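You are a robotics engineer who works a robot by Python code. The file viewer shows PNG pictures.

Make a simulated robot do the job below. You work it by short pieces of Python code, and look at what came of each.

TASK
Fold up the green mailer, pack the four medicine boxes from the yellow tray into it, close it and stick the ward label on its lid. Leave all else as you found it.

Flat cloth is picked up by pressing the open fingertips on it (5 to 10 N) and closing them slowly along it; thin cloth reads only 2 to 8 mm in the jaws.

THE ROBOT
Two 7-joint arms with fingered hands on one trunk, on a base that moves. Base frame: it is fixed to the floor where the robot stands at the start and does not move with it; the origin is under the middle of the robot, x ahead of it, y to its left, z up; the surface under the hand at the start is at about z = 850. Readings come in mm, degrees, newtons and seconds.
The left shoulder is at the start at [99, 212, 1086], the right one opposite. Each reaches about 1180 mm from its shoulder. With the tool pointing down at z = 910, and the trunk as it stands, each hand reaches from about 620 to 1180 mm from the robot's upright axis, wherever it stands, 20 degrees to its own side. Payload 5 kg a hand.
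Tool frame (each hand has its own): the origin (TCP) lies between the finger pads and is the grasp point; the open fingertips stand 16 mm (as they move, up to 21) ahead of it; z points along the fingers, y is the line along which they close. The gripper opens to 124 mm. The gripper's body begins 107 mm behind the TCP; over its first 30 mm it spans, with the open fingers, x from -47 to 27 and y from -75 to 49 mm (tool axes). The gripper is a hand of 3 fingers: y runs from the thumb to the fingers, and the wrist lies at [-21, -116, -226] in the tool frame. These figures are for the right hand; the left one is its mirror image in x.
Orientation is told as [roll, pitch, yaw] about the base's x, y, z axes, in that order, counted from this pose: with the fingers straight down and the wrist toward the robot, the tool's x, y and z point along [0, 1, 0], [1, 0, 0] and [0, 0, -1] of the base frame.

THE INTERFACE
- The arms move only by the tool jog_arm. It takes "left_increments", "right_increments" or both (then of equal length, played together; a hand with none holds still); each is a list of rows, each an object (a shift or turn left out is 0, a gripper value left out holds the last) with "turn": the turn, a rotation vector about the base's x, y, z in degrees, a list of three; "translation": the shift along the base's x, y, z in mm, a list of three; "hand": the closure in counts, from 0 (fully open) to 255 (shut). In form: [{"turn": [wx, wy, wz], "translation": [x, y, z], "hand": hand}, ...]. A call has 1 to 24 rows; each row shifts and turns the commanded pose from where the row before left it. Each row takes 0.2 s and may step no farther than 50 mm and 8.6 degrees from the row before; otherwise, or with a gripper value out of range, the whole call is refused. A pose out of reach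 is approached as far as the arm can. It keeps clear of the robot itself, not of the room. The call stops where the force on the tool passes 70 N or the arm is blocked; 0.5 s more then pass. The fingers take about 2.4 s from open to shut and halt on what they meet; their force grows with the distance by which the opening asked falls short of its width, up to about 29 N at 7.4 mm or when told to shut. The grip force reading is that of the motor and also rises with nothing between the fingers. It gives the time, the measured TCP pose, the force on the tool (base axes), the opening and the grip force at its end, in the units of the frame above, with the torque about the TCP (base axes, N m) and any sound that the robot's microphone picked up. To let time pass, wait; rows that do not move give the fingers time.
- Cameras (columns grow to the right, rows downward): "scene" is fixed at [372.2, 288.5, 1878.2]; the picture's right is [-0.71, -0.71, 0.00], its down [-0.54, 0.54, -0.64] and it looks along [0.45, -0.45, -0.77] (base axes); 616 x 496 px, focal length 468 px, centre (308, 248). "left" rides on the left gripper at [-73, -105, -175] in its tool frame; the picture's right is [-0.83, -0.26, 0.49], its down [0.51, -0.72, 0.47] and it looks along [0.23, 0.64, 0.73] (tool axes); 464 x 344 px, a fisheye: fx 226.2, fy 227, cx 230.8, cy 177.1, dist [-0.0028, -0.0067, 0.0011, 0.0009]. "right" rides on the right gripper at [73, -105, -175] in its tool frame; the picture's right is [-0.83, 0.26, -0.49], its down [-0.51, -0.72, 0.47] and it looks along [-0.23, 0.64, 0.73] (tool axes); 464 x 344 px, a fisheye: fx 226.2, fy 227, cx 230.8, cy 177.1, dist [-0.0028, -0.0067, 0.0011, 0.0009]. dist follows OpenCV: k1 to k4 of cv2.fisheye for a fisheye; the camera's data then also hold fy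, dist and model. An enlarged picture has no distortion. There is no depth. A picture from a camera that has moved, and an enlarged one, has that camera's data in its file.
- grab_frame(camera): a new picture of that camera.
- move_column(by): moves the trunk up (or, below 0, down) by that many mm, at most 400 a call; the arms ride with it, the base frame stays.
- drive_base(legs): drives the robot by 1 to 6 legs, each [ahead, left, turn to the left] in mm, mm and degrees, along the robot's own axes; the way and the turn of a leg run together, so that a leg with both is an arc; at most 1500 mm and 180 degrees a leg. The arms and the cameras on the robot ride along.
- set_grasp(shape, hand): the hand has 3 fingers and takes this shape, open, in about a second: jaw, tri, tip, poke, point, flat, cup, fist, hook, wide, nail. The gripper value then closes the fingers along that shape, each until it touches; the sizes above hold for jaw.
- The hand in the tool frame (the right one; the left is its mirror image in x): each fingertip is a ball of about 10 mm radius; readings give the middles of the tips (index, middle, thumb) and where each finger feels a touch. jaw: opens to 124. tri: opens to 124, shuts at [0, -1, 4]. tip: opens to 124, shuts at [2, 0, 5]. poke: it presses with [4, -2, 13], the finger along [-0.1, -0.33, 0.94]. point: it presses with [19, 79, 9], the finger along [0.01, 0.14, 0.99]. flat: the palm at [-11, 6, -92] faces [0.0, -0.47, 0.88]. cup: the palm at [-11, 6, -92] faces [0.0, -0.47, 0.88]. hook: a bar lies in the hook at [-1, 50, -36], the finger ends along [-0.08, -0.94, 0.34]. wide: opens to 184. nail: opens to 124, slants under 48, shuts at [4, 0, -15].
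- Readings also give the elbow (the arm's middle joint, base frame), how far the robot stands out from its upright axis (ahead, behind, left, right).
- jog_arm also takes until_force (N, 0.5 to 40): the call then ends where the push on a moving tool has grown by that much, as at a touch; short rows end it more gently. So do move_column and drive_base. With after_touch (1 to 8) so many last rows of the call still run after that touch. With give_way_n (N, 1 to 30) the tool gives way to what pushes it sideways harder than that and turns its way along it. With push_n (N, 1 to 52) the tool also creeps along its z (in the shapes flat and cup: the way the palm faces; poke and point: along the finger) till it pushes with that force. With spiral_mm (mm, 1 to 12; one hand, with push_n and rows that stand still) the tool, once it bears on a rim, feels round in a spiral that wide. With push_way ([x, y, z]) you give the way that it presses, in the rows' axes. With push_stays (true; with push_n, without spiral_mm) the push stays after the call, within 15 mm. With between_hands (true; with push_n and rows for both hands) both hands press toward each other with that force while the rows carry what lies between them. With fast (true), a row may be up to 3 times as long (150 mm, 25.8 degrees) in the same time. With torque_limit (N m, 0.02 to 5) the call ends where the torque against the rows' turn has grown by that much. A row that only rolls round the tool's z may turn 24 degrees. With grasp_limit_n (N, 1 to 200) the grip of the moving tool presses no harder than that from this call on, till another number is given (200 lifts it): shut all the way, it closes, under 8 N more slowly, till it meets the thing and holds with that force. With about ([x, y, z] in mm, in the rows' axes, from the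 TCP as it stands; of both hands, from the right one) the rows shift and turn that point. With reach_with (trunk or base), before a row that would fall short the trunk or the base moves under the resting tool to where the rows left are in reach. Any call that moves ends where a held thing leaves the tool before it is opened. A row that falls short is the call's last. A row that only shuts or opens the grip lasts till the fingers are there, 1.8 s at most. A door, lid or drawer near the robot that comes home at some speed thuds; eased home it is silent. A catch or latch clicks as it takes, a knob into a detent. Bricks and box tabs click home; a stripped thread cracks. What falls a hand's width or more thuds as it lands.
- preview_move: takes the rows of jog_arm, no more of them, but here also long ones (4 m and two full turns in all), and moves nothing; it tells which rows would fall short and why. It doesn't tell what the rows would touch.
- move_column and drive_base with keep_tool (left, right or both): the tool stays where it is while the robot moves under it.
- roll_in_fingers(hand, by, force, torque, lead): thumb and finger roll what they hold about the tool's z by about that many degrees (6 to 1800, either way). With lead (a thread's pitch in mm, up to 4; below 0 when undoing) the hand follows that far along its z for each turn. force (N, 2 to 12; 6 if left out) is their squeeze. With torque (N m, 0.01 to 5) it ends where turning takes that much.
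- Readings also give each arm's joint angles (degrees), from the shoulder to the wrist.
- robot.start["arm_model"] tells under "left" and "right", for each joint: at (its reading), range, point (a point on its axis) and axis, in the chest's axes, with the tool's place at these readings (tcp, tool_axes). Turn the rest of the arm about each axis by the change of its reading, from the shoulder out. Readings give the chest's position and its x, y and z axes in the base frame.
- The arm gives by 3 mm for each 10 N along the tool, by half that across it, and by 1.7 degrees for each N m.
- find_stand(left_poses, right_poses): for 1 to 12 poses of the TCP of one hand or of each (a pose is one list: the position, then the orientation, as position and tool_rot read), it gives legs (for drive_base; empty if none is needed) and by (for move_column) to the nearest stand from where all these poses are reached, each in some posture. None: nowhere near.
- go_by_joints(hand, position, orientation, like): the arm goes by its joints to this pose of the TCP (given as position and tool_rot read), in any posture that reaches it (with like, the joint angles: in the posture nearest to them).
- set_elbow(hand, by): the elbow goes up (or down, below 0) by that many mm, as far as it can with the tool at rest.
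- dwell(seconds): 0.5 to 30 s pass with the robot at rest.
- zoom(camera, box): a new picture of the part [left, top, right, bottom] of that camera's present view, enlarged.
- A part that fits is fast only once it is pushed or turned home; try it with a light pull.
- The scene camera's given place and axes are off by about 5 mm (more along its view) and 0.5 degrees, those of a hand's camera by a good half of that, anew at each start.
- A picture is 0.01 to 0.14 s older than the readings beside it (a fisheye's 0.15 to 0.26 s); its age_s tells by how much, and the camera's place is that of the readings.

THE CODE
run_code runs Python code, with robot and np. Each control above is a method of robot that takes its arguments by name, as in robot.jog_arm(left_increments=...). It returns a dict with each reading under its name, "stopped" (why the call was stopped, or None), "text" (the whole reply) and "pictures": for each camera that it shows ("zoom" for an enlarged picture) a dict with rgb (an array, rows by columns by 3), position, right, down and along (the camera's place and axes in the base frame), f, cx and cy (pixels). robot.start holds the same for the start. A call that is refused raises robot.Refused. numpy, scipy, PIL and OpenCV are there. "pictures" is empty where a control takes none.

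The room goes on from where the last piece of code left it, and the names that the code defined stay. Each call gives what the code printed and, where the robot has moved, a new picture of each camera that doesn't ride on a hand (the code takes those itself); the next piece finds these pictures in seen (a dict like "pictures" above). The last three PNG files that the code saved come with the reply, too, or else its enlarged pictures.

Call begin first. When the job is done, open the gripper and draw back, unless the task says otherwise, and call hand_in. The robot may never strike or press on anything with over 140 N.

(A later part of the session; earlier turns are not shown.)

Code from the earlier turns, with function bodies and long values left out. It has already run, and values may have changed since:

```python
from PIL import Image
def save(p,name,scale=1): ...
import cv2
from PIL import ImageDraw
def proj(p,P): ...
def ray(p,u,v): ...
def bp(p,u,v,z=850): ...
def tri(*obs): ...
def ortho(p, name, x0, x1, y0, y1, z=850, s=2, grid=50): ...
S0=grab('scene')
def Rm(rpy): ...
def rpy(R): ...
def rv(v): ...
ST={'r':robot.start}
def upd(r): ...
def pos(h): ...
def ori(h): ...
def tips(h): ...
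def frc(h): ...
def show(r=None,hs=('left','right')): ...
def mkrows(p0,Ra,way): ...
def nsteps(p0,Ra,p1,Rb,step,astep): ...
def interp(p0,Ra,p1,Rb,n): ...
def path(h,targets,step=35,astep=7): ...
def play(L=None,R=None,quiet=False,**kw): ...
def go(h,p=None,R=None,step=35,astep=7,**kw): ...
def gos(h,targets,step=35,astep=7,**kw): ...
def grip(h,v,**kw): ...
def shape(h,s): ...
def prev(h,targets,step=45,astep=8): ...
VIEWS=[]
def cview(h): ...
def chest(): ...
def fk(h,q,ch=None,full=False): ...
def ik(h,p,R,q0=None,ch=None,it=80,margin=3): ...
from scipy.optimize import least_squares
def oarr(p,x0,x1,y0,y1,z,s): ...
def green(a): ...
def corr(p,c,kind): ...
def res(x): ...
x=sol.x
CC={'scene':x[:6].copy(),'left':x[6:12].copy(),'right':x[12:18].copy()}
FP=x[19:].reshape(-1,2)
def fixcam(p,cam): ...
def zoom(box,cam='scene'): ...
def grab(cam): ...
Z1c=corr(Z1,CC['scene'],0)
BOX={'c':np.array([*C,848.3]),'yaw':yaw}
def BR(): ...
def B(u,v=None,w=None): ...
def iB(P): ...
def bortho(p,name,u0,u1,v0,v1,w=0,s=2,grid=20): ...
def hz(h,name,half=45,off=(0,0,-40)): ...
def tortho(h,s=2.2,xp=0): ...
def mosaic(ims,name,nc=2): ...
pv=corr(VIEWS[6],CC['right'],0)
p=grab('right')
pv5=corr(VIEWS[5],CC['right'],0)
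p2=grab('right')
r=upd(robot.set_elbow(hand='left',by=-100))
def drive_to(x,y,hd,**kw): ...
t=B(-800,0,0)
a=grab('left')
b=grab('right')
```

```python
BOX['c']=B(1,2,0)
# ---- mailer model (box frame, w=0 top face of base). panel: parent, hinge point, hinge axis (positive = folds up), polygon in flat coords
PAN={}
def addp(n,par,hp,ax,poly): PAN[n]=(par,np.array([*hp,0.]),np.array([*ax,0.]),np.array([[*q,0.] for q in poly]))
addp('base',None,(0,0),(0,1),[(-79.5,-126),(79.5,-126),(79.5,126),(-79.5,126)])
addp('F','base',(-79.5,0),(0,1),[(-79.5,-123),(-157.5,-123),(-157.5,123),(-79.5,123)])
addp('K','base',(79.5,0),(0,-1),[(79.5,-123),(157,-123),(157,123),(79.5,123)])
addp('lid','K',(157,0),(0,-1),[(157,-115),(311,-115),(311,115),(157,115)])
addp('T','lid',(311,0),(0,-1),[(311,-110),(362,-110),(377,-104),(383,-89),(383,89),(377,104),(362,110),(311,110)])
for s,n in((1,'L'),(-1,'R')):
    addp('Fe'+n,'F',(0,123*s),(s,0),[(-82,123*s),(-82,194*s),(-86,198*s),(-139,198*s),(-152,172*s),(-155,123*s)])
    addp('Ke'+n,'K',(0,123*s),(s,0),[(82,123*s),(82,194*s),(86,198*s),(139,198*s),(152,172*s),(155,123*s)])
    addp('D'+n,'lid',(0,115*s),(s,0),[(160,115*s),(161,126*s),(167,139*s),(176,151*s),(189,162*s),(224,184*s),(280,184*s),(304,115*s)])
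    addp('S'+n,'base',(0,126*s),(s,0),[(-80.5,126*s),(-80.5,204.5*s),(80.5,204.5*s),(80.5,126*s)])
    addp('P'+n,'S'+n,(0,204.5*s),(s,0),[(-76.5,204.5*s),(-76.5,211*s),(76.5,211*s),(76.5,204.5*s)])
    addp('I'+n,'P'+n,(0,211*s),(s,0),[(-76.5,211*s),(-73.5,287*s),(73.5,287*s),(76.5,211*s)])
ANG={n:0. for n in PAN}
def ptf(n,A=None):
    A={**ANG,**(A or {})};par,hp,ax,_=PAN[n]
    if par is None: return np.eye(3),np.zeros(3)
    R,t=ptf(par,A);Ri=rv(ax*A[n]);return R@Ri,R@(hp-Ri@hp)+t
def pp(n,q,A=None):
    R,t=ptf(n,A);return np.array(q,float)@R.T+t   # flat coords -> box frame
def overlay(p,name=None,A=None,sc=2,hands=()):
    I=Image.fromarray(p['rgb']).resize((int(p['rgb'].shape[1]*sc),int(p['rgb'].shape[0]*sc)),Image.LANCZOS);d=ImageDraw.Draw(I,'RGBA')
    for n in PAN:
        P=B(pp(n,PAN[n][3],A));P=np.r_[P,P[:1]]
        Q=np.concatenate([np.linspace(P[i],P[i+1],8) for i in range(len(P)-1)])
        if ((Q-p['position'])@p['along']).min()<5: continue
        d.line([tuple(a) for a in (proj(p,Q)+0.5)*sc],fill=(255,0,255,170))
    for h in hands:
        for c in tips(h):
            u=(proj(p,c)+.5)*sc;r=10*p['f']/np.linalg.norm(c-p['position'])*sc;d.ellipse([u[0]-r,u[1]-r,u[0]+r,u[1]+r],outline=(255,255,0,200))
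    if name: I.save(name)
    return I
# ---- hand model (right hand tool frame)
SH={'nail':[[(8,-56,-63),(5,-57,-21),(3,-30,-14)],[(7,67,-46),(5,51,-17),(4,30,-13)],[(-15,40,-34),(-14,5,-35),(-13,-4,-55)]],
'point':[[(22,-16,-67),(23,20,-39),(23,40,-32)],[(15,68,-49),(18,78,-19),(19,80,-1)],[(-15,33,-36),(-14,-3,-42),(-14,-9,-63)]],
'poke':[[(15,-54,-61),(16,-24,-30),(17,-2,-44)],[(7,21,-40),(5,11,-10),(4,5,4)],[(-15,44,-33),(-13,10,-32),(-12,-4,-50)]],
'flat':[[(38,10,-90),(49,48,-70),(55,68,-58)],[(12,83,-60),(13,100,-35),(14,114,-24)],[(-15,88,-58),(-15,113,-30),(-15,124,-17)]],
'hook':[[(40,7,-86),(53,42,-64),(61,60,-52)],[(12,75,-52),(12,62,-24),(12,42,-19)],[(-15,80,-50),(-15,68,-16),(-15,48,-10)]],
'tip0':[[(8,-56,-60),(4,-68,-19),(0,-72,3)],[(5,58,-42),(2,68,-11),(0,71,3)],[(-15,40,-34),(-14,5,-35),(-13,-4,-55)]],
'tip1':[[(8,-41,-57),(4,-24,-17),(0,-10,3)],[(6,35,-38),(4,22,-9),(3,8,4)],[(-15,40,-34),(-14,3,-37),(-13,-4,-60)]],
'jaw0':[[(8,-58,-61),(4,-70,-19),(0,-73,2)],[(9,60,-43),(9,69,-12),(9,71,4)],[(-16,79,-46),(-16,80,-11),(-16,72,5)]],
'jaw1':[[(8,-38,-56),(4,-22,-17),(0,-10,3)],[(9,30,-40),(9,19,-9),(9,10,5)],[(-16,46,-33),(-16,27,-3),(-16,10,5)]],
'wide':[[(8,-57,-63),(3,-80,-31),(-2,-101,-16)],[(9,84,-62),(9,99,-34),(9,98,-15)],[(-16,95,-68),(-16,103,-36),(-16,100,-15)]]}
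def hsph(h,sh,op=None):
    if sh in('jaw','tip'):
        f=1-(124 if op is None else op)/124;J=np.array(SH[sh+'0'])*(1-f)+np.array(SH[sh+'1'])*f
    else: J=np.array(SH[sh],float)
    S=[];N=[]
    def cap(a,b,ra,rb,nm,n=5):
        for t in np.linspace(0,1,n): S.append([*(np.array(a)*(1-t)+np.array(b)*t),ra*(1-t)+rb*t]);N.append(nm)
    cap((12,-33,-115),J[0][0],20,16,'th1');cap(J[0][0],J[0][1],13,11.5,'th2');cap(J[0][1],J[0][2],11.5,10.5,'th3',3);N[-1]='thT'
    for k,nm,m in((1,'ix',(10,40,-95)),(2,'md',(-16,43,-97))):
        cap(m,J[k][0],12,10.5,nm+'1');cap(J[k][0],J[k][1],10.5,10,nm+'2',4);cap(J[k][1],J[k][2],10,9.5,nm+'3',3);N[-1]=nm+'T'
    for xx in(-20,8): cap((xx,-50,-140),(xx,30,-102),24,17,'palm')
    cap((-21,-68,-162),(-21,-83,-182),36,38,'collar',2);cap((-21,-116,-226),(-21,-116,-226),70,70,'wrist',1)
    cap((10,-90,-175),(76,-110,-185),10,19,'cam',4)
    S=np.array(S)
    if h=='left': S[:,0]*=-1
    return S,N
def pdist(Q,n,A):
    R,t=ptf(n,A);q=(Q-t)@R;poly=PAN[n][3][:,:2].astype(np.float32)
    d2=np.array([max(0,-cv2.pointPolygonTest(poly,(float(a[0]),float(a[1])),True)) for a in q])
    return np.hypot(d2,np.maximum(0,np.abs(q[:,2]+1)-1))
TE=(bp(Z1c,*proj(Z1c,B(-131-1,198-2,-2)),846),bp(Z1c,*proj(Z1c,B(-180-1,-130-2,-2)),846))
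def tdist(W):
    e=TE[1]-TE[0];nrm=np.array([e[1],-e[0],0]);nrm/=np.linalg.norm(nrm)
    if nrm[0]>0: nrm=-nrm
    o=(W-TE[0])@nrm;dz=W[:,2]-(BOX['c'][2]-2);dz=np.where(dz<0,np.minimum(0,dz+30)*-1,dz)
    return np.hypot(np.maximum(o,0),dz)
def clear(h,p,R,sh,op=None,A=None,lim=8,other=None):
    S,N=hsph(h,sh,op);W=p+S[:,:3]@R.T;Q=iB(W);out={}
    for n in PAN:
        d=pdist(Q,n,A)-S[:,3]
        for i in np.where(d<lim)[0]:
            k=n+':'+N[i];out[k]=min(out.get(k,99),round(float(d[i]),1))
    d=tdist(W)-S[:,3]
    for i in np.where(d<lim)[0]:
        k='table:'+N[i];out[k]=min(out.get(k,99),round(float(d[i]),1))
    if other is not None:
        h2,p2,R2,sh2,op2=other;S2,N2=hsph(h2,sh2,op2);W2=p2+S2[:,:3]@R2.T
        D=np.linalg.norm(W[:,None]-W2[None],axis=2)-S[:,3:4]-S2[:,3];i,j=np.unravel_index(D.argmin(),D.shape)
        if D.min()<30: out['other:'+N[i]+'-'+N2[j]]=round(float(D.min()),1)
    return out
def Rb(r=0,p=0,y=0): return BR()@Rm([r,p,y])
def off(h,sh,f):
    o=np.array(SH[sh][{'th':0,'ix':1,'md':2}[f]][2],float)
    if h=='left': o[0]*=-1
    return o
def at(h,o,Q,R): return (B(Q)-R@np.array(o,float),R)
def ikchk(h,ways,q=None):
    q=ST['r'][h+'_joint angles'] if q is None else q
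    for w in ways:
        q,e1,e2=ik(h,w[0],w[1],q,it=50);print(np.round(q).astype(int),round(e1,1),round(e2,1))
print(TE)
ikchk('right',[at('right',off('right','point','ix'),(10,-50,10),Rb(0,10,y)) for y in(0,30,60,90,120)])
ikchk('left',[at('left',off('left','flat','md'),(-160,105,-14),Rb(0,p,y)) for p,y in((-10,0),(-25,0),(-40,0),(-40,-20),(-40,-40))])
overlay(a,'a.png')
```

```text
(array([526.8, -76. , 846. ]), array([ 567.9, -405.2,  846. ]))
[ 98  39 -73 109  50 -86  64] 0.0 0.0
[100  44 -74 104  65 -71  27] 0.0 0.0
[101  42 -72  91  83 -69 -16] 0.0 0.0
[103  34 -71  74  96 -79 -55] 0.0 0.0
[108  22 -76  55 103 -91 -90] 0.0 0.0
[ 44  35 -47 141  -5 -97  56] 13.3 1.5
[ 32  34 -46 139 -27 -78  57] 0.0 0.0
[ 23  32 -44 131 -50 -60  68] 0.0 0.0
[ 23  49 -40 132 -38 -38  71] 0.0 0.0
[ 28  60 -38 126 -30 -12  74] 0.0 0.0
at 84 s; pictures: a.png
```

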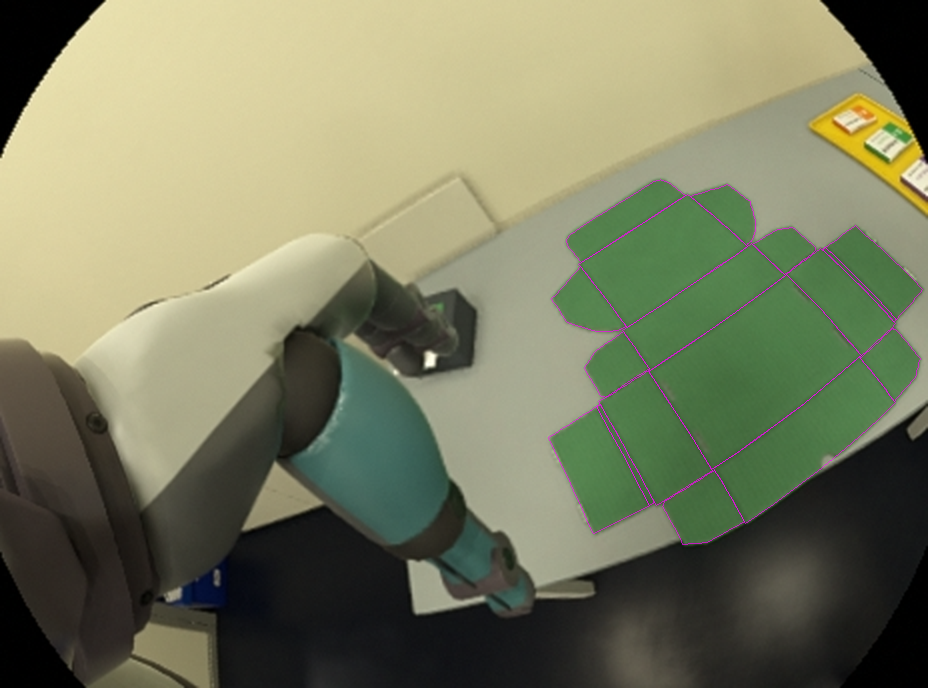

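```python
shape('right','point');shape('left','flat')
oR=np.array(ST['r']['right_fingertips'][0])
RH=Rb(0,8,55)
def touch(h,d,dist=30,f=2.5,step=2,**kw):
    d=np.array(d,float);n=int(dist/step);p=pos(h)
    r=play(**{h[0].upper():[(p+d*step*(i+1),ori(h)) for i in range(n)]},until_force=f,quiet=True,**kw);return r
gos('right',[at('right',oR,(-120,-240,120),RH),at('right',oR,(-120,-240,25),RH)])
r=touch('right',(0,0,-1));print(r['text']);print(iB(tips('right')))
gos('right',[at('right',oR,(-120,-240,50),RH),at('right',oR,(5,-40,50),RH),at('right',oR,(5,-40,25),RH)])
r=touch('right',(0,0,-1));print(iB(tips('right')))
r=upd(robot.dwell(seconds=1));print(r['text']);print(iB(tips('right')))
```

```text
right p [679.0, -521.7, 1201.1] rot [0.0, 0.0, 14.4] F [0.3, 1.1, 0.2] w 0.0 g 0.1 point J [98, 45, -27, 114, 58, -114, 40]
  stopped: None | 
[[18.5, 78.7, 0.0], [-12.6, -8.8, -64.2], [23.9, 40.4, -33.0]]
left p [545.9, -0.0, 1220.0] rot [0.2, -0.3, 14.7] F [0.0, 0.2, -0.7] w 0.0 g 0.0 flat J [102, 44, -30, 114, 59, -115, 42]
  stopped: None | 
[[-14.5, 113.6, -23.3], [14.7, 126.0, -18.3], [-59.5, 63.3, -56.3]]
right p [647.7, -571.4, 881.3] rot [0.0, 8.0, 70.7] F [0.4, 0.0, -0.2] w 0.0 g 0.1 point J [69, 61, -34, 110, 82, -78, -21]
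  stopped: None | right joints allow a turn about the tool's z of: [170.0, -160.0]
right p [648.4, -571.6, 869.1] rot [0.0, 7.9, 70.9] F [0.3, -0.3, 0.9] w 0.0 g 0.0 point J [68, 61, -34, 110, 81, -76, -22]
  stopped: stopped in row 9 (right hand): the force on the tool changed by as much as was asked; the commanded pose now lies on the row's line, as far along as the tool got | right_touch: [[18.9, 79.2, 9.1], -, -] / right joints allow a turn about the tool's z of: [170.0, -160.0] / stopped in row 9 (right hand): the force on the tool changed by as much as was asked; the commanded pose now lies on the row's line, as far along as the tool got
clock: 92.2
left_position: [545.7, 0.2, 1219.8]
left_tool_rot: [0.2, -0.3, 14.6]
left_ft_force: [-0.2, 0.3, 0.4]
left_wrist_torque: [-0.01, 0.02, -0.01]
left_width: 0.0
left_grasp_force: 0.1
left_shape: flat
left_fingertips: [[-14.8, 113.2, -24.3], [15.9, 129.7, -23.9], [-50.9, 69.1, -57.6]]
left_joint angles: [102.2, 44.1, -30.5, 113.6, 59.2, -115.0, 42.4]
left_elbow: [216.5, 196.2, 1117.7]
right_position: [648.4, -571.6, 869.1]
right_tool_rot: [0.0, 7.9, 70.9]
right_ft_force: [0.3, -0.3, 0.9]
right_wrist_torque: [0.05, 0.0, 0.01]
right_width: 0.0
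right_grasp_force: 0.0
right_shape: point
right_fingertips: [[19.1, 77.5, -0.5], [-12.6, -8.1, -68.8], [22.5, 36.9, -31.7]]
right_touch: [[18.9, 79.2, 9.1], -, -]
right_joint angles: [67.5, 60.9, -34.1, 109.9, 81.2, -76.5, -21.8]
right_elbow: [333.9, -962.5, 1016.8]
right joints allow a turn about the tool's z of: [170.0, -160.0]
trunk travel left (down, up): [-391.0, 172.0]
robot x, y, heading: [-63.6, -424.6, 14.5]
stands out: [844.0, 274.0, 628.0, 715.0]
chest position: [-7.8, -407.4, 1206.7]
chest axes: [[0.837, 0.2136, -0.5038], [-0.2473, 0.9689, -0.0001], [0.4882, 0.1246, 0.8638]]
stopped in row 9 (right hand): the force on the tool changed by as much as was asked; the commanded pose now lies on the row's line, as far along as the tool got
[[-120.2 -240.1   10.6]
 [-137.1 -320.2   90.1]
 [-143.4 -267.7   47.1]]
right p [714.9, -344.8, 885.2] rot [0.0, 7.9, 70.3] F [-0.5, 0.0, 0.3] w 0.0 g 0.0 point J [84, 35, -46, 95, 67, -83, -12]
  stopped: None | right joints allow a turn about the tool's z of: [190.0, -160.0]
right p [715.9, -344.5, 871.4] rot [0.0, 7.8, 70.3] F [-0.2, -0.2, 0.6] w 0.0 g 0.0 point J [83, 35, -46, 95, 66, -82, -12]
  stopped: stopped in row 8 (right hand): the force on the tool changed by as much as was asked; the commanded pose now lies on the row's line, as far along as the tool got | right_touch: [[18.9, 79.2, 8.3], -, -] / right joints allow a turn about the tool's z of: [170.0, -160.0] / stopped in row 8 (right hand): the force on the tool changed by as much as was asked; the commanded pose now lies on the row's line, as far along as the tool got
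[[   6.7  -39.9   13.1]
 [ -11.1 -119.8   92.4]
 [ -16.8  -67.3   49.5]]
clock: 98.0
left_position: [545.7, 0.1, 1219.9]
left_tool_rot: [0.2, -0.3, 14.6]
left_ft_force: [-0.3, 0.2, 1.0]
left_mean force: [-0.25, -0.13, -0.02]
left_wrist_torque: [-0.01, -0.01, 0.0]
left_width: 0.0
left_grasp_force: 0.0
left_shape: flat
left_fingertips: [[-15.6, 117.3, -27.3], [15.9, 129.7, -23.9], [-50.9, 69.1, -57.6]]
left_joint angles: [102.1, 44.1, -30.5, 113.6, 59.1, -115.0, 42.4]
left_elbow: [214.7, 193.9, 1114.3]
right_position: [716.0, -344.5, 871.4]
right_tool_rot: [0.0, 7.9, 70.3]
right_ft_force: [0.1, 1.0, -0.1]
right_mean force: [0.11, 0.22, 0.79]
right_wrist_torque: [0.07, -0.02, 0.01]
right_width: 119.1
right_grasp_force: 0.0
right_shape: point
right_fingertips: [[18.8, 76.6, 0.3], [-12.6, -8.1, -68.8], [22.5, 36.9, -31.7]]
right_touch: [[18.7, 80.5, 7.3], -, -]
right_joint angles: [83.3, 34.5, -45.8, 95.0, 66.4, -82.2, -12.2]
right_elbow: [452.6, -767.1, 970.0]
trunk travel left (down, up): [-392.0, 172.0]
robot x, y, heading: [-63.6, -424.7, 14.5]
stands out: [844.0, 274.0, 629.0, 559.0]
chest position: [-7.9, -407.5, 1207.2]
chest axes: [[0.8373, 0.2136, -0.5033], [-0.2472, 0.969, 0.0], [0.4877, 0.1245, 0.8641]]
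[[   6.5  -40.9   12.3]
 [ -10.9 -119.7   92.4]
 [ -16.7  -67.2   49.4]]
at 98 s; pictures: scene
```

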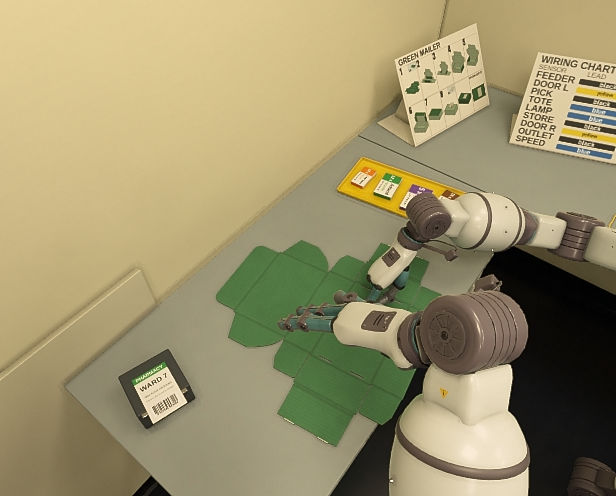

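```python
def res2(x_):
    return np.r_[res(x_),(x_[18]-850.8)/0.2]
s2=least_squares(res2,x,loss='linear');x2=s2.x
rr=res(x2)[:-18].reshape(-1,2)*0.5;print(np.median(np.linalg.norm(rr,axis=1)),x2[:19])
CC={'scene':x2[:6].copy(),'left':x2[6:12].copy(),'right':x2[12:18].copy()}
FP2=x2[19:].reshape(-1,2);d=FP2[16:20].mean(0)-FP[16:20].mean(0);print(d)
BOX['c']=np.array([BOX['c'][0]+d[0],BOX['c'][1]+d[1],850.8])
def hold(h,n=6,way=(0,0,-1),rows=6):
    r=upd(robot.jog_arm(**{h+'_increments':[{'translation':[0,0,0]}]*rows},push_n=n,push_way=list(map(float,way)),push_stays=True));show(r,[h]);print(iB(tips(h))[0]);return r
hold('right',7)
oL=np.array([15.5,127,-20.])
RL=Rb(0,-32,0)
w=at('left',oL,(-200,105,60),RL)
print(clear('left',*at('left',oL,(-161,105,-14),RL),'flat'))
prev('left',[w,at('left',oL,(-200,105,-14),RL)])
```

```text
0.4272196543234167 [ -1.3   1.6  -2.2   0.4  -0.1   0.2  -0.4   0.2  -1.7   0.2   0.4   0.6   0.7   0.1  -4.5   0.   -0.1  -0.2 850.8]
[0.1 0.1]
right p [715.7, -343.4, 871.4] rot [0.2, 6.9, 70.2] F [0.1, -1.3, 6.3] w 119.1 g 0.0 point J [83, 35, -45, 95, 67, -81, -12]
  stopped: None | left_mean force: [-0.16, 0.02, 0.01] / right_mean force: [-0.09, -1.62, 5.68] / right_still pressing with: 7 / right_touch: [[18.2, 85.2, 7.4], -, -] / right joints allow a turn about the tool's z of: [90.0, -160.0]
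[  6.9 -38.3  12.4]
{'F:mdT': 7.2, 'table:mdT': 6.5}
left hand would fall short: row 1, 2 (row 1: joint 4 at its end (1 is at the shoulder); short by 251.0 mm and 17.0 degrees; another posture of the arm reaches the last pose; with reach_with the robot looks for a place from which the rows are in reach)
left fingertips at the last pose, as now bent (base frame): [[483.0, -213.0, 832.0], [488.0, -181.0, 841.0], [439.0, -263.0, 837.0]]
at 100 s; pictures: scene
```

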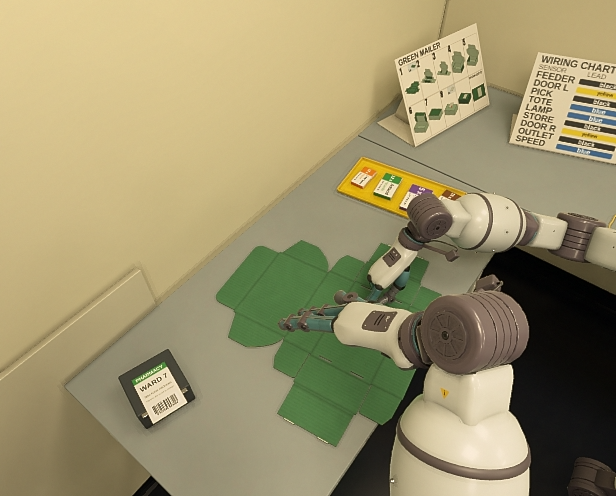

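```python
RL=Rb(0,-32,-35)
T=[at('left',oL,(-60,200,200),Rb(0,-10,-20)),at('left',oL,(-150,150,80),RL),at('left',oL,(-185,115,50),RL),at('left',oL,(-185,115,-14),RL),at('left',oL,(-161,105,-14),RL)]
prev('left',T);ikchk('left',T)
for t in T: print(clear('left',*t,'flat',other=('right',pos('right'),ori('right'),'point',None)))
```

```text
every row is in reach
left fingertips at the last pose, as now bent (base frame): [[502.0, -194.0, 833.0], [525.0, -171.0, 841.0], [438.0, -210.0, 838.0]]
[ 67  60 -26 137  54 -80  38] 0.0 0.0
[ 21  66 -18 139  19 -28  37] 0.0 0.0
[ 17  59 -20 141  12 -31  36] 0.0 0.0
[ 15  55 -23 135   8 -25  33] 0.0 0.0
[ 20  54 -26 133  10 -26  32] 0.0 0.0
{}
{}
{}
{}
{'F:md3': 7.8, 'F:mdT': 7.3, 'table:mdT': 6.7}
at 100 s; pictures: scene
```

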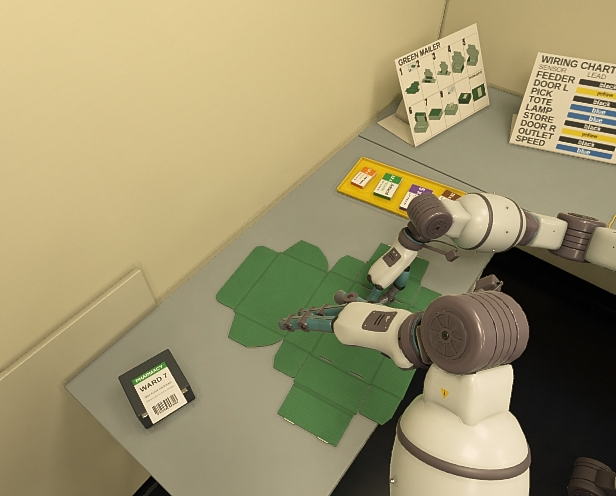

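```python
gos('left',T[:4])
print(iB(tips('left')))
go('left',*at('left',oL,(-159,108,-16),RL),step=8)
print(iB(tips('left')),frc('right'))
pl=grab('left');pr=grab('right');overlay(pl,'a.png',hands=['left','right']);overlay(pr,'b.png',hands=['left','right'])
uv=proj(S0,B(-140,100,0));overlay(zoom([uv[0]-60,uv[1]-50,uv[0]+60,uv[1]+50]),'c.png',sc=1.5,hands=['left','right'])
```

```text
left p [402.2, -149.6, 752.1] rot [0.1, -32.2, -19.4] F [-0.4, -1.2, 0.1] w 0.0 g 0.1 flat J [18, 58, -27, 134, 0, -24, 43]
  stopped: None | right_still pressing with: 7 / right_touch: [[18.4, 83.6, 8.6], -, -] / left joints allow a turn about the tool's z of: [30.0, -80.0]
[[-212.7   96.7  -18.8]
 [-183.   114.3   -8.6]
 [-278.4  100.7  -13.2]]
left p [429.4, -149.9, 750.7] rot [0.1, -32.1, -19.5] F [0.0, 0.4, -1.0] w 0.0 g 0.0 flat J [24, 57, -30, 132, 3, -25, 41]
  stopped: None | left_touch: [-, [16.8, 133.5, -33.4], -] / right_still pressing with: 7 / right_touch: [[18.0, 84.5, 7.1], -, -] / left joints allow a turn about the tool's z of: [30.0, -90.0]
[[-187.5   90.1  -21.3]
 [-156.7  107.3  -11.5]
 [-252.3   93.1  -14.7]] [0.5 0.6 6.4]
at 105 s; pictures: scene, a.png, b.png, c.png
```

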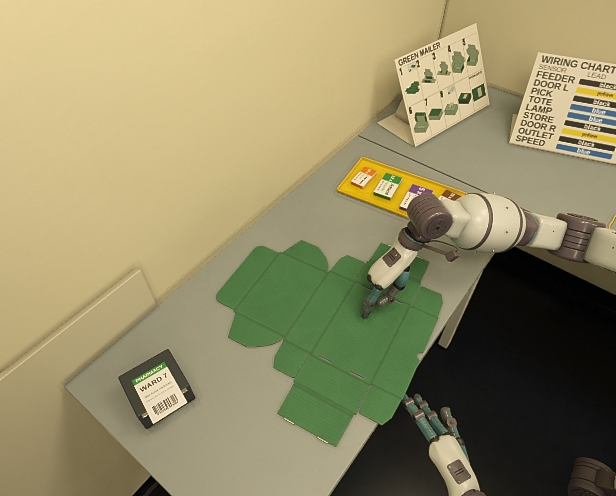

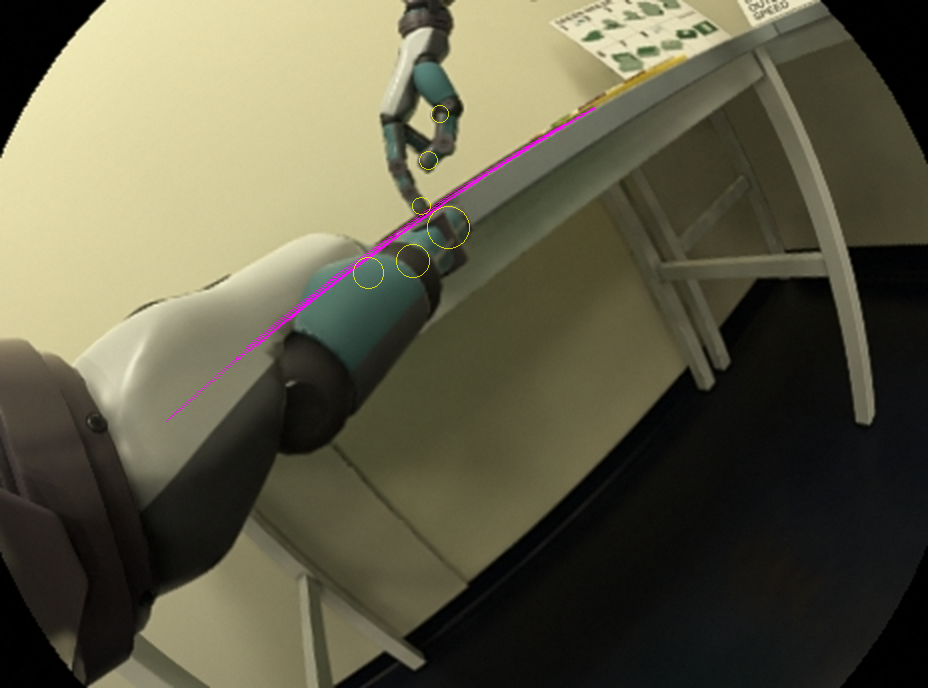

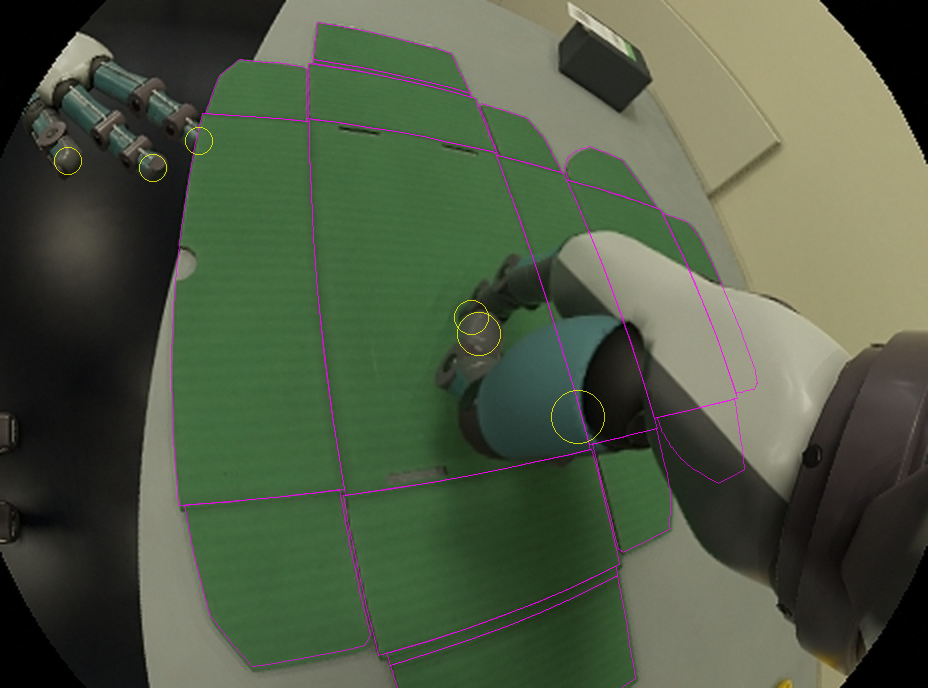

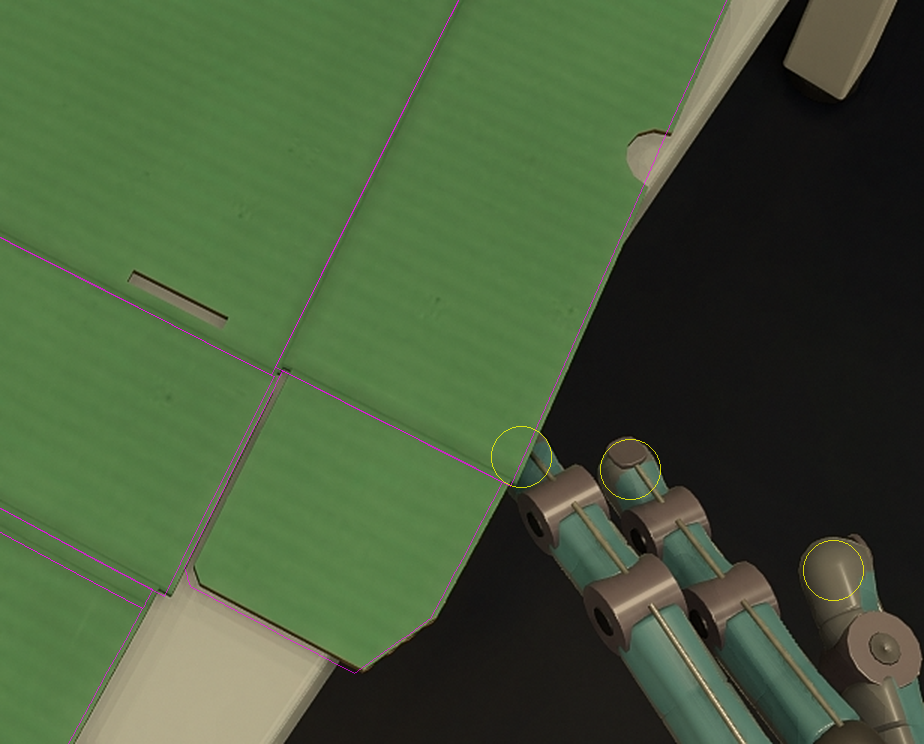

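```python
oL=np.array([15.9,129.0,-23.])
def Fpt(th,r,v,o=12.5):
    t=np.radians(th);return np.array([-79.5-r*np.cos(t)-o*np.sin(t),v,r*np.sin(t)-o*np.cos(t)])
ways=[]
for th in np.arange(4,61,4):
    r=np.interp(th,[0,20,50],[77,76,66]);R_=Rb(0,np.interp(th,[0,20,60],[-32,-32,-25]),-35)
    ways.append(at('left',oL,Fpt(th,r,108),R_))
    if th%20==0: print(th,clear('left',*ways[-1],'flat',A={'F':th}))
play(L=ways)
r=upd(robot.dwell(seconds=1.5));print(r['left_mean force'],r['right_mean force'],r.get('left_touch'))
ANG['F']=60
pr=grab('right');overlay(pr,'a.png',hands=['left','right'])
def sz(Q=(0,0,40),half=110,name='c.png',ov=True,sc=1.5,A=None,hands=()):
    uv=proj(S0,B(Q));p=zoom([uv[0]-half,uv[1]-half*.8,uv[0]+half,uv[1]+half*.8])
    if name:
        if ov: overlay(p,name,sc=sc,A=A,hands=hands)
        else: save(p,name,sc)
    return p
ps=sz()
```

```text
20 {'table:mdT': 4.5}
40 {}
60 {'F:mdT': 6.6}
left p [450.2, -139.1, 824.3] rot [-0.1, -24.9, -19.2] F [-3.9, 0.3, -2.1] w 0.0 g 0.1 flat J [41, 64, -37, 137, 22, -39, 39]
  stopped: None | left_touch: [-, [20.6, 139.7, -28.1], -] / right_still pressing with: 7 / right_touch: [[23.7, 84.6, 7.7], -, -] / left joints allow a turn about the tool's z of: [270.0, -130.0]
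[-2.85, -0.1, -3.1] [3.41, 1.71, 7.52] [None, [20.9, 142.6, -22.9], None]
at 110 s; pictures: scene, a.png, c.png
```

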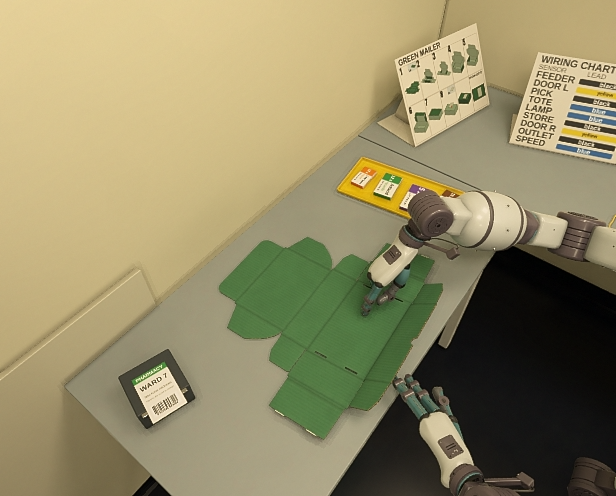

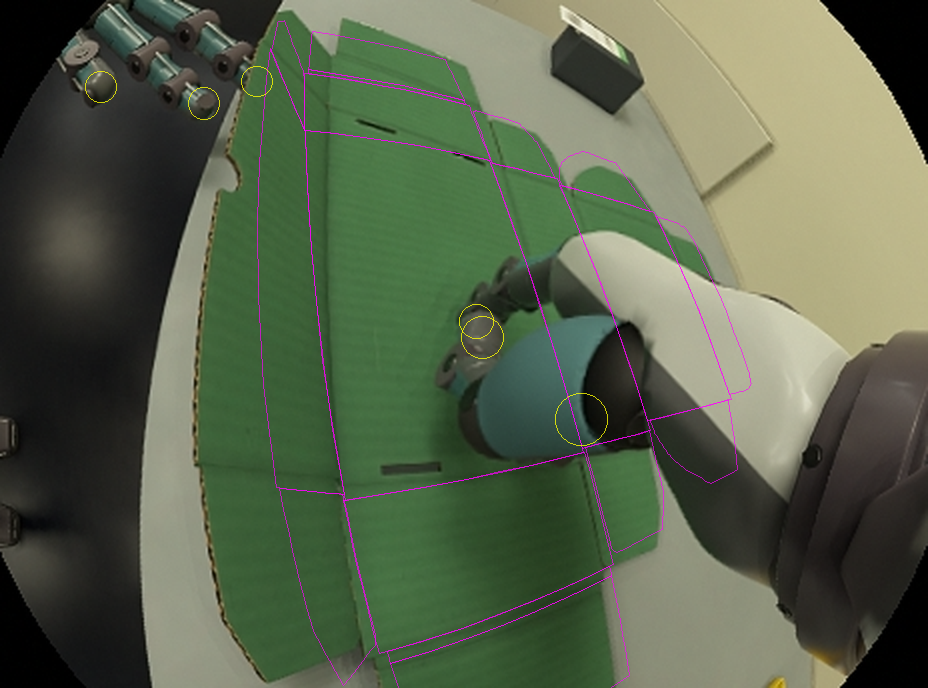

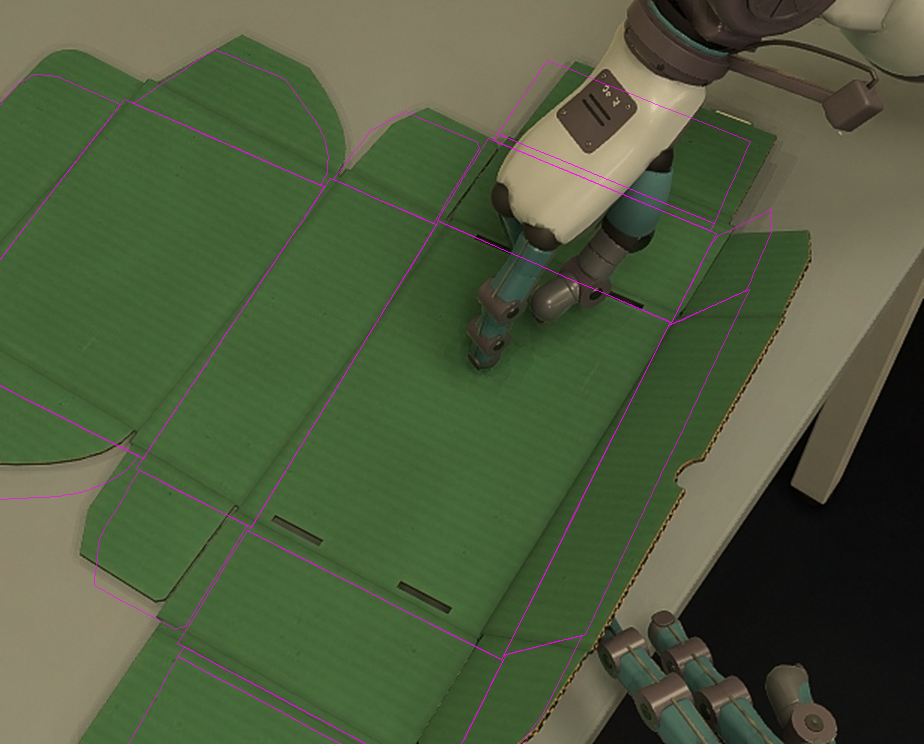

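```python
def getp(names):
    return np.array([{'x':BOX['c'][0],'y':BOX['c'][1],'z':BOX['c'][2],'yaw':BOX['yaw'],'pitch':BOX.get('pitch',0),'roll':BOX.get('roll',0)}.get(n,ANG.get(n)) for n in names],float)
def setp(names,x):
    for n,v in zip(names,x):
        if n in 'xyz': BOX['c']['xyz'.index(n)]=v
        elif n in('yaw','pitch','roll'): BOX[n]=float(v)
        else: ANG[n]=float(v)
def BR(): return rv([0,0,BOX['yaw']])@rv([0,BOX.get('pitch',0),0])@rv([BOX.get('roll',0),0,0])
def Rb(r=0,p=0,y=0): return rv([0,0,BOX['yaw']])@Rm([r,p,y])
def fitpts(obs,names):
    # obs: (pic,scale,u,v,panel,(fu,fv))
    x0=getp(names)
    def f(x):
        setp(names,x)
        return np.r_[np.concatenate([proj(p,B(pp(n,[*q,0])))-(np.array([u,v])/sc-0.5) for p,sc,u,v,n,q in obs]),(x-x0)*0.005]
    s=least_squares(f,x0,loss='soft_l1');r_=f(s.x)
    print(dict(zip(names,s.x.round(1).tolist())),'res',np.linalg.norm(r_[:2*len(obs)].reshape(-1,2),axis=1).round(1))
def visible(p,W,own):
    # self occlusion by panels
    o=iB(p['position']);Q=iB(W);vis=np.ones(len(W),bool)
    for n in PAN:
        R,t=ptf(n);a=(o-t)@R;b=(Q-t)@R
        s=a[2]/(a[2]-b[:,2]+1e-9);c=a+(b-a)*s[:,None];L=np.linalg.norm(b-a,axis=1)
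        idx=np.where((s>0)&((1-s)*L>4)&(own!=n))[0];poly=PAN[n][3][:,:2].astype(np.float32)
        for i in idx:
            if cv2.pointPolygonTest(poly,(float(c[i,0]),float(c[i,1])),True)>-1: vis[i]=False
    return vis
def handocc(p,W):
    vis=np.ones(len(W),bool)
    for S in p.get('hs',[]):
        d=W-p['position'];L=np.linalg.norm(d,axis=1);d=d/L[:,None];c=S[:,:3]-p['position'];t=d@c.T
        dist=np.sqrt(np.maximum((c**2).sum(1)[None]-t**2,0))
        vis&=~((dist<S[:,3]*1.15+3)&(t>0)&(t<L[:,None]+10)&(np.linalg.norm(c,axis=1)>S[:,3]+5)[None]).any(1)
    return vis
def curhs():
    out=[]
    for h in('left','right'):
        sh=ST['r'][h+'_shape'];S,N=hsph(h,sh if sh in SH or sh in('jaw','tip') else 'jaw',min(124,ST['r'][h+'_width']));S=S[[n not in('cam',) for n in N]].copy();S[:,:3]=pos(h)+S[:,:3]@ori(h).T
        _,_,pts,_=fk(h,ST['r'][h+'_joint angles'],full=True)
        arm=[[*(pts[3]*(1-t)+pts[5]*t),62] for t in np.linspace(0,0.9,9)]
        out.append(np.r_[S,arm])
    return out
_g,_z=grab,zoom
def grab(cam):
    p=fixcam(robot.grab_frame(camera=cam)['pictures'][cam],cam);p['hs']=curhs();return p
def zoom(box,cam='scene'):
    p=fixcam(robot.zoom(camera=cam,box=[int(b) for b in box])['pictures']['zoom'],cam);p['hs']=curhs();return p
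EDG=[]
for n in PAN:
    P=PAN[n][3];par,hp,ax,_=PAN[n]
    for i in range(len(P)):
        a,b=P[i],P[(i+1)%len(P)];L=np.linalg.norm(b-a)
        for t in (np.arange(max(1,int(L/7)))+.5)/max(1,int(L/7)): EDG.append((n,a+(b-a)*t,(b-a)/L))
EN=np.array([e[0] for e in EDG]);EP=np.array([e[1] for e in EDG]);ET=np.array([e[2] for e in EDG])
def eworld(idx=None,dt=0):
    W=np.zeros_like(EP)
    for n in PAN:
        m=EN==n;W[m]=pp(n,EP[m]+ET[m]*dt-[0,0,0.7])
    return B(W)
from scipy.ndimage import map_coordinates
def track(pics,names,rngs=(10,6,4,3),quiet=False):
    x0=getp(names);feats=[]
    for p in pics:
        a=p['rgb'].astype(np.float32);g=cv2.GaussianBlur(green(a),(0,0),0.7);l=cv2.GaussianBlur(np.log(a[...,1]+10),(0,0),0.7);feats.append((g,l))
    for rg in rngs:
        W=eworld();W2=eworld(dt=1);M=[]
        for p,(g,l) in zip(pics,feats):
            uv=proj(p,W);tg=proj(p,W2)-uv;pxmm=p['f']/np.linalg.norm(W-p['position'],axis=1);ln=np.linalg.norm(tg,axis=1);tg/=ln[:,None]+1e-9;nr=np.c_[-tg[:,1],tg[:,0]]
            H_,W_=g.shape;ok=(uv[:,0]>4)&(uv[:,0]<W_-5)&(uv[:,1]>4)&(uv[:,1]<H_-5)&((W-p['position'])@p['along']>10)&(ln>0.25*pxmm)
            if p.get('model')=='fisheye': ok&=np.hypot(uv[:,0]-231,uv[:,1]-177)<240
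            ok&=handocc(p,W);idx=np.where(ok)[0];idx=idx[visible(p,W[idx],EN[idx])]
            s=np.linspace(-1,1,41)[None]*np.maximum(rg*pxmm[idx],1.5)[:,None];xy=uv[idx,None]+nr[idx,None]*s[...,None]
            def gr(im,k=0.8):
                A_=xy+nr[idx,None]*k;B_=xy-nr[idx,None]*k
                return map_coordinates(im,[A_[...,1],A_[...,0]],order=1,mode='nearest')-map_coordinates(im,[B_[...,1],B_[...,0]],order=1,mode='nearest')
            gv=map_coordinates(g,[xy[...,1],xy[...,0]],order=1,mode='nearest')
            sc=(np.abs(gr(g))*4+np.abs(gr(l))*0.7)*(gv>0.08)*(1-0.3*np.linspace(-1,1,41)**2)
            j=sc.argmax(1);m=sc.max(1);k=(m>0.08)&(j>0)&(j<40)
            M.append((p,idx[k],xy[np.arange(len(idx)),j][k],nr[idx][k],np.minimum(m[k]/0.5,1)/pxmm[idx][k]*np.minimum(1,pxmm[idx][k]/0.8)))
        def f(x):
            setp(names,x);W=eworld()
            return np.r_[np.concatenate([((proj(p,W[i])-t)*n_).sum(1)*w for p,i,t,n_,w in M]),(x-x0)*0.02]
        s=least_squares(f,getp(names),loss='cauchy',f_scale=max(0.7,rg/4),max_nfev=15);r_=f(s.x)
    if not quiet: print(dict(zip(names,s.x.round(1).tolist())),'n',len(r_),'med',np.median(np.abs(r_)).round(2))
fitpts([(ps,1.5,298,530,'base',(42,119.5)),(ps,1.5,425,597,'base',(-42,119.5)),(ps,1.5,242,36,'DR',(280,-184)),(ps,1.5,81,554,'KeL',(139,198)),(ps,1.5,776,136,'IR',(-73.5,-287)),(ps,1.5,808,233,'FeR',(-139,-198)),(ps,1.5,690,485,'F',(-157.5,10))],['x','y','yaw','F'])
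track([ps,pr],['x','y','z','yaw','pitch','roll','F','K','lid','T','SL','SR','FeL','FeR'])
overlay(ps,'a.png',sc=1.5);overlay(pr,'b.png')
```

```text
{'x': 712.5, 'y': -236.2, 'yaw': 12.2, 'F': 42.7} res [4.6 5.5 3.8 5.3 7.  3.6 3.7]
{'x': 711.2, 'y': -229.0, 'z': 861.7, 'yaw': 11.4, 'pitch': 7.1, 'roll': 0.1, 'F': 34.2, 'K': 6.5, 'lid': 1.2, 'T': -1.1, 'SL': -0.2, 'SR': 0.7, 'FeL': -1.0, 'FeR': -0.9} n 1285 med 0.26
at 110 s; pictures: a.png, b.png
```

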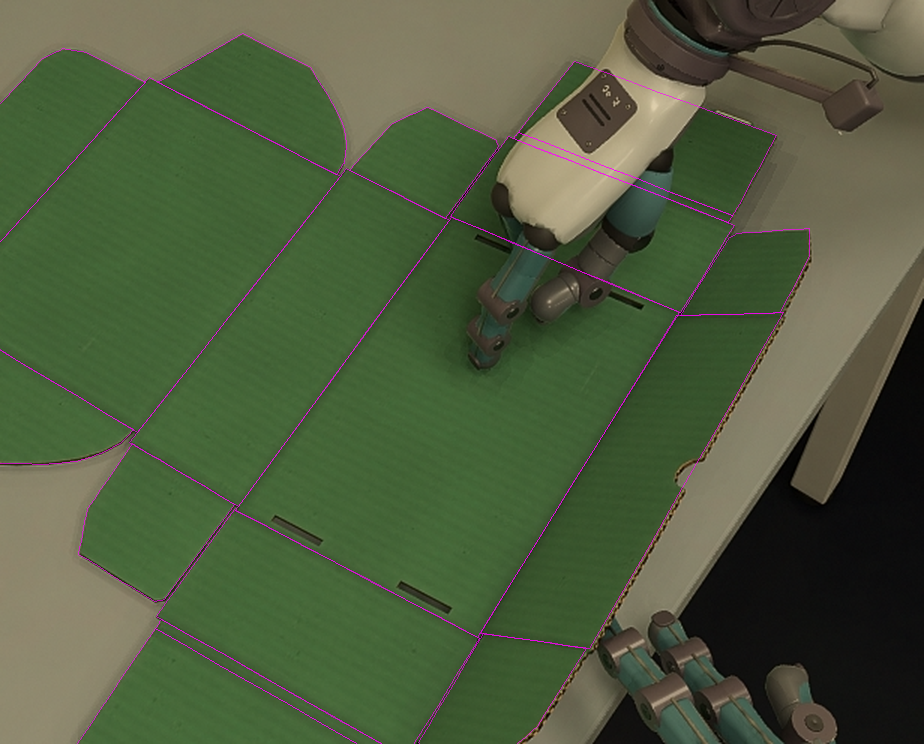

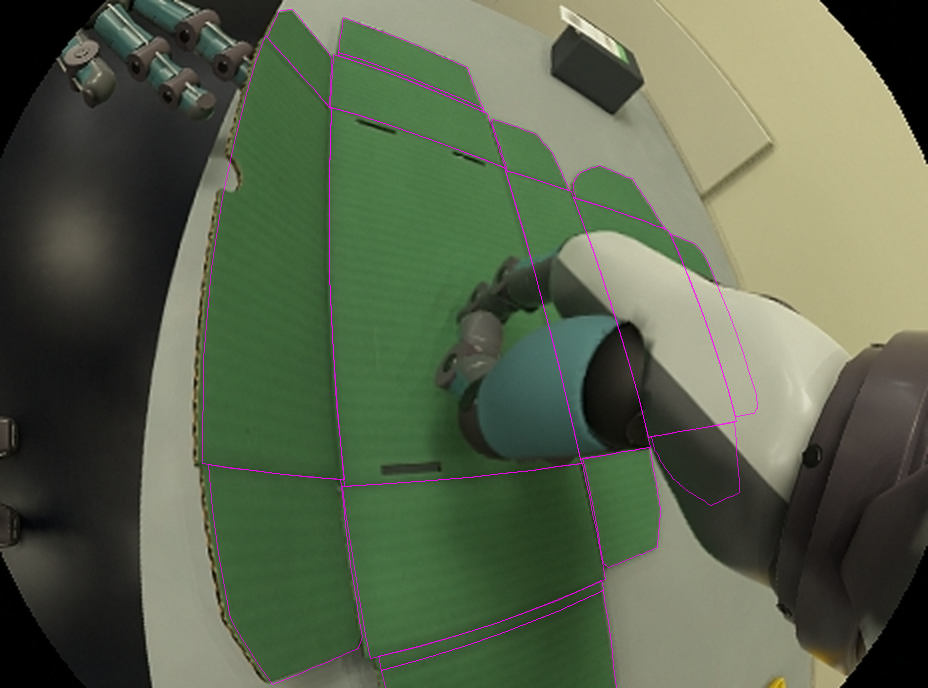

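```python
p0=pos('left');R_=ori('left')
play(L=[(p0+rv([0,0,15])@np.array([-2.5,0,-1.8])*i,R_) for i in range(1,17)])
def look(names,rngs=(10,6,4,3),cams=('left','right'),Q=(40,0,40),half=135,ov=True,quiet=False):
    upd(robot.dwell(seconds=0.5))
    global PICS
    PICS=[sz(Q,half,None)]+[grab(c) for c in cams]
    if names: track(PICS,names,rngs,quiet)
    draw(ov)
def draw(ov=True):
    for p,n in zip(PICS,'abc'):
        sc=1.5 if p.get('model')!='fisheye' else 2
        overlay(p,n+'.png',sc=sc) if ov else save(p,n+'.png',sc)
def flat0(): BOX['pitch']=0;BOX['roll']=0;BOX['c'][2]=850.8
flat0();ANG.update({n:0. for n in ANG});ANG['F']=15
look(['x','y','yaw','F','K','lid'],rngs=(15,10,6,4,3))
print(frc('left'),iB(tips('left')))
```

```text
left p [413.4, -148.5, 797.9] rot [-0.1, -24.9, -19.4] F [0.1, -0.2, -0.6] w 0.0 g 0.0 flat J [32, 64, -34, 139, 14, -36, 42]
  stopped: None | right_still pressing with: 7 / right_touch: [[18.7, 83.5, 7.9], -, -] / left joints allow a turn about the tool's z of: [30.0, -130.0]
{'x': 711.3, 'y': -230.0, 'yaw': 11.3, 'F': 15.1, 'K': 0.3, 'lid': -0.4} n 1347 med 0.28
[ 1.2 -0.2 -0.4] [[-204.    77.3   19.1]
 [-174.6   96.1   24.5]
 [-268.9   75.1   28.4]]
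at 114 s; pictures: scene, a.png, b.png, c.png
```

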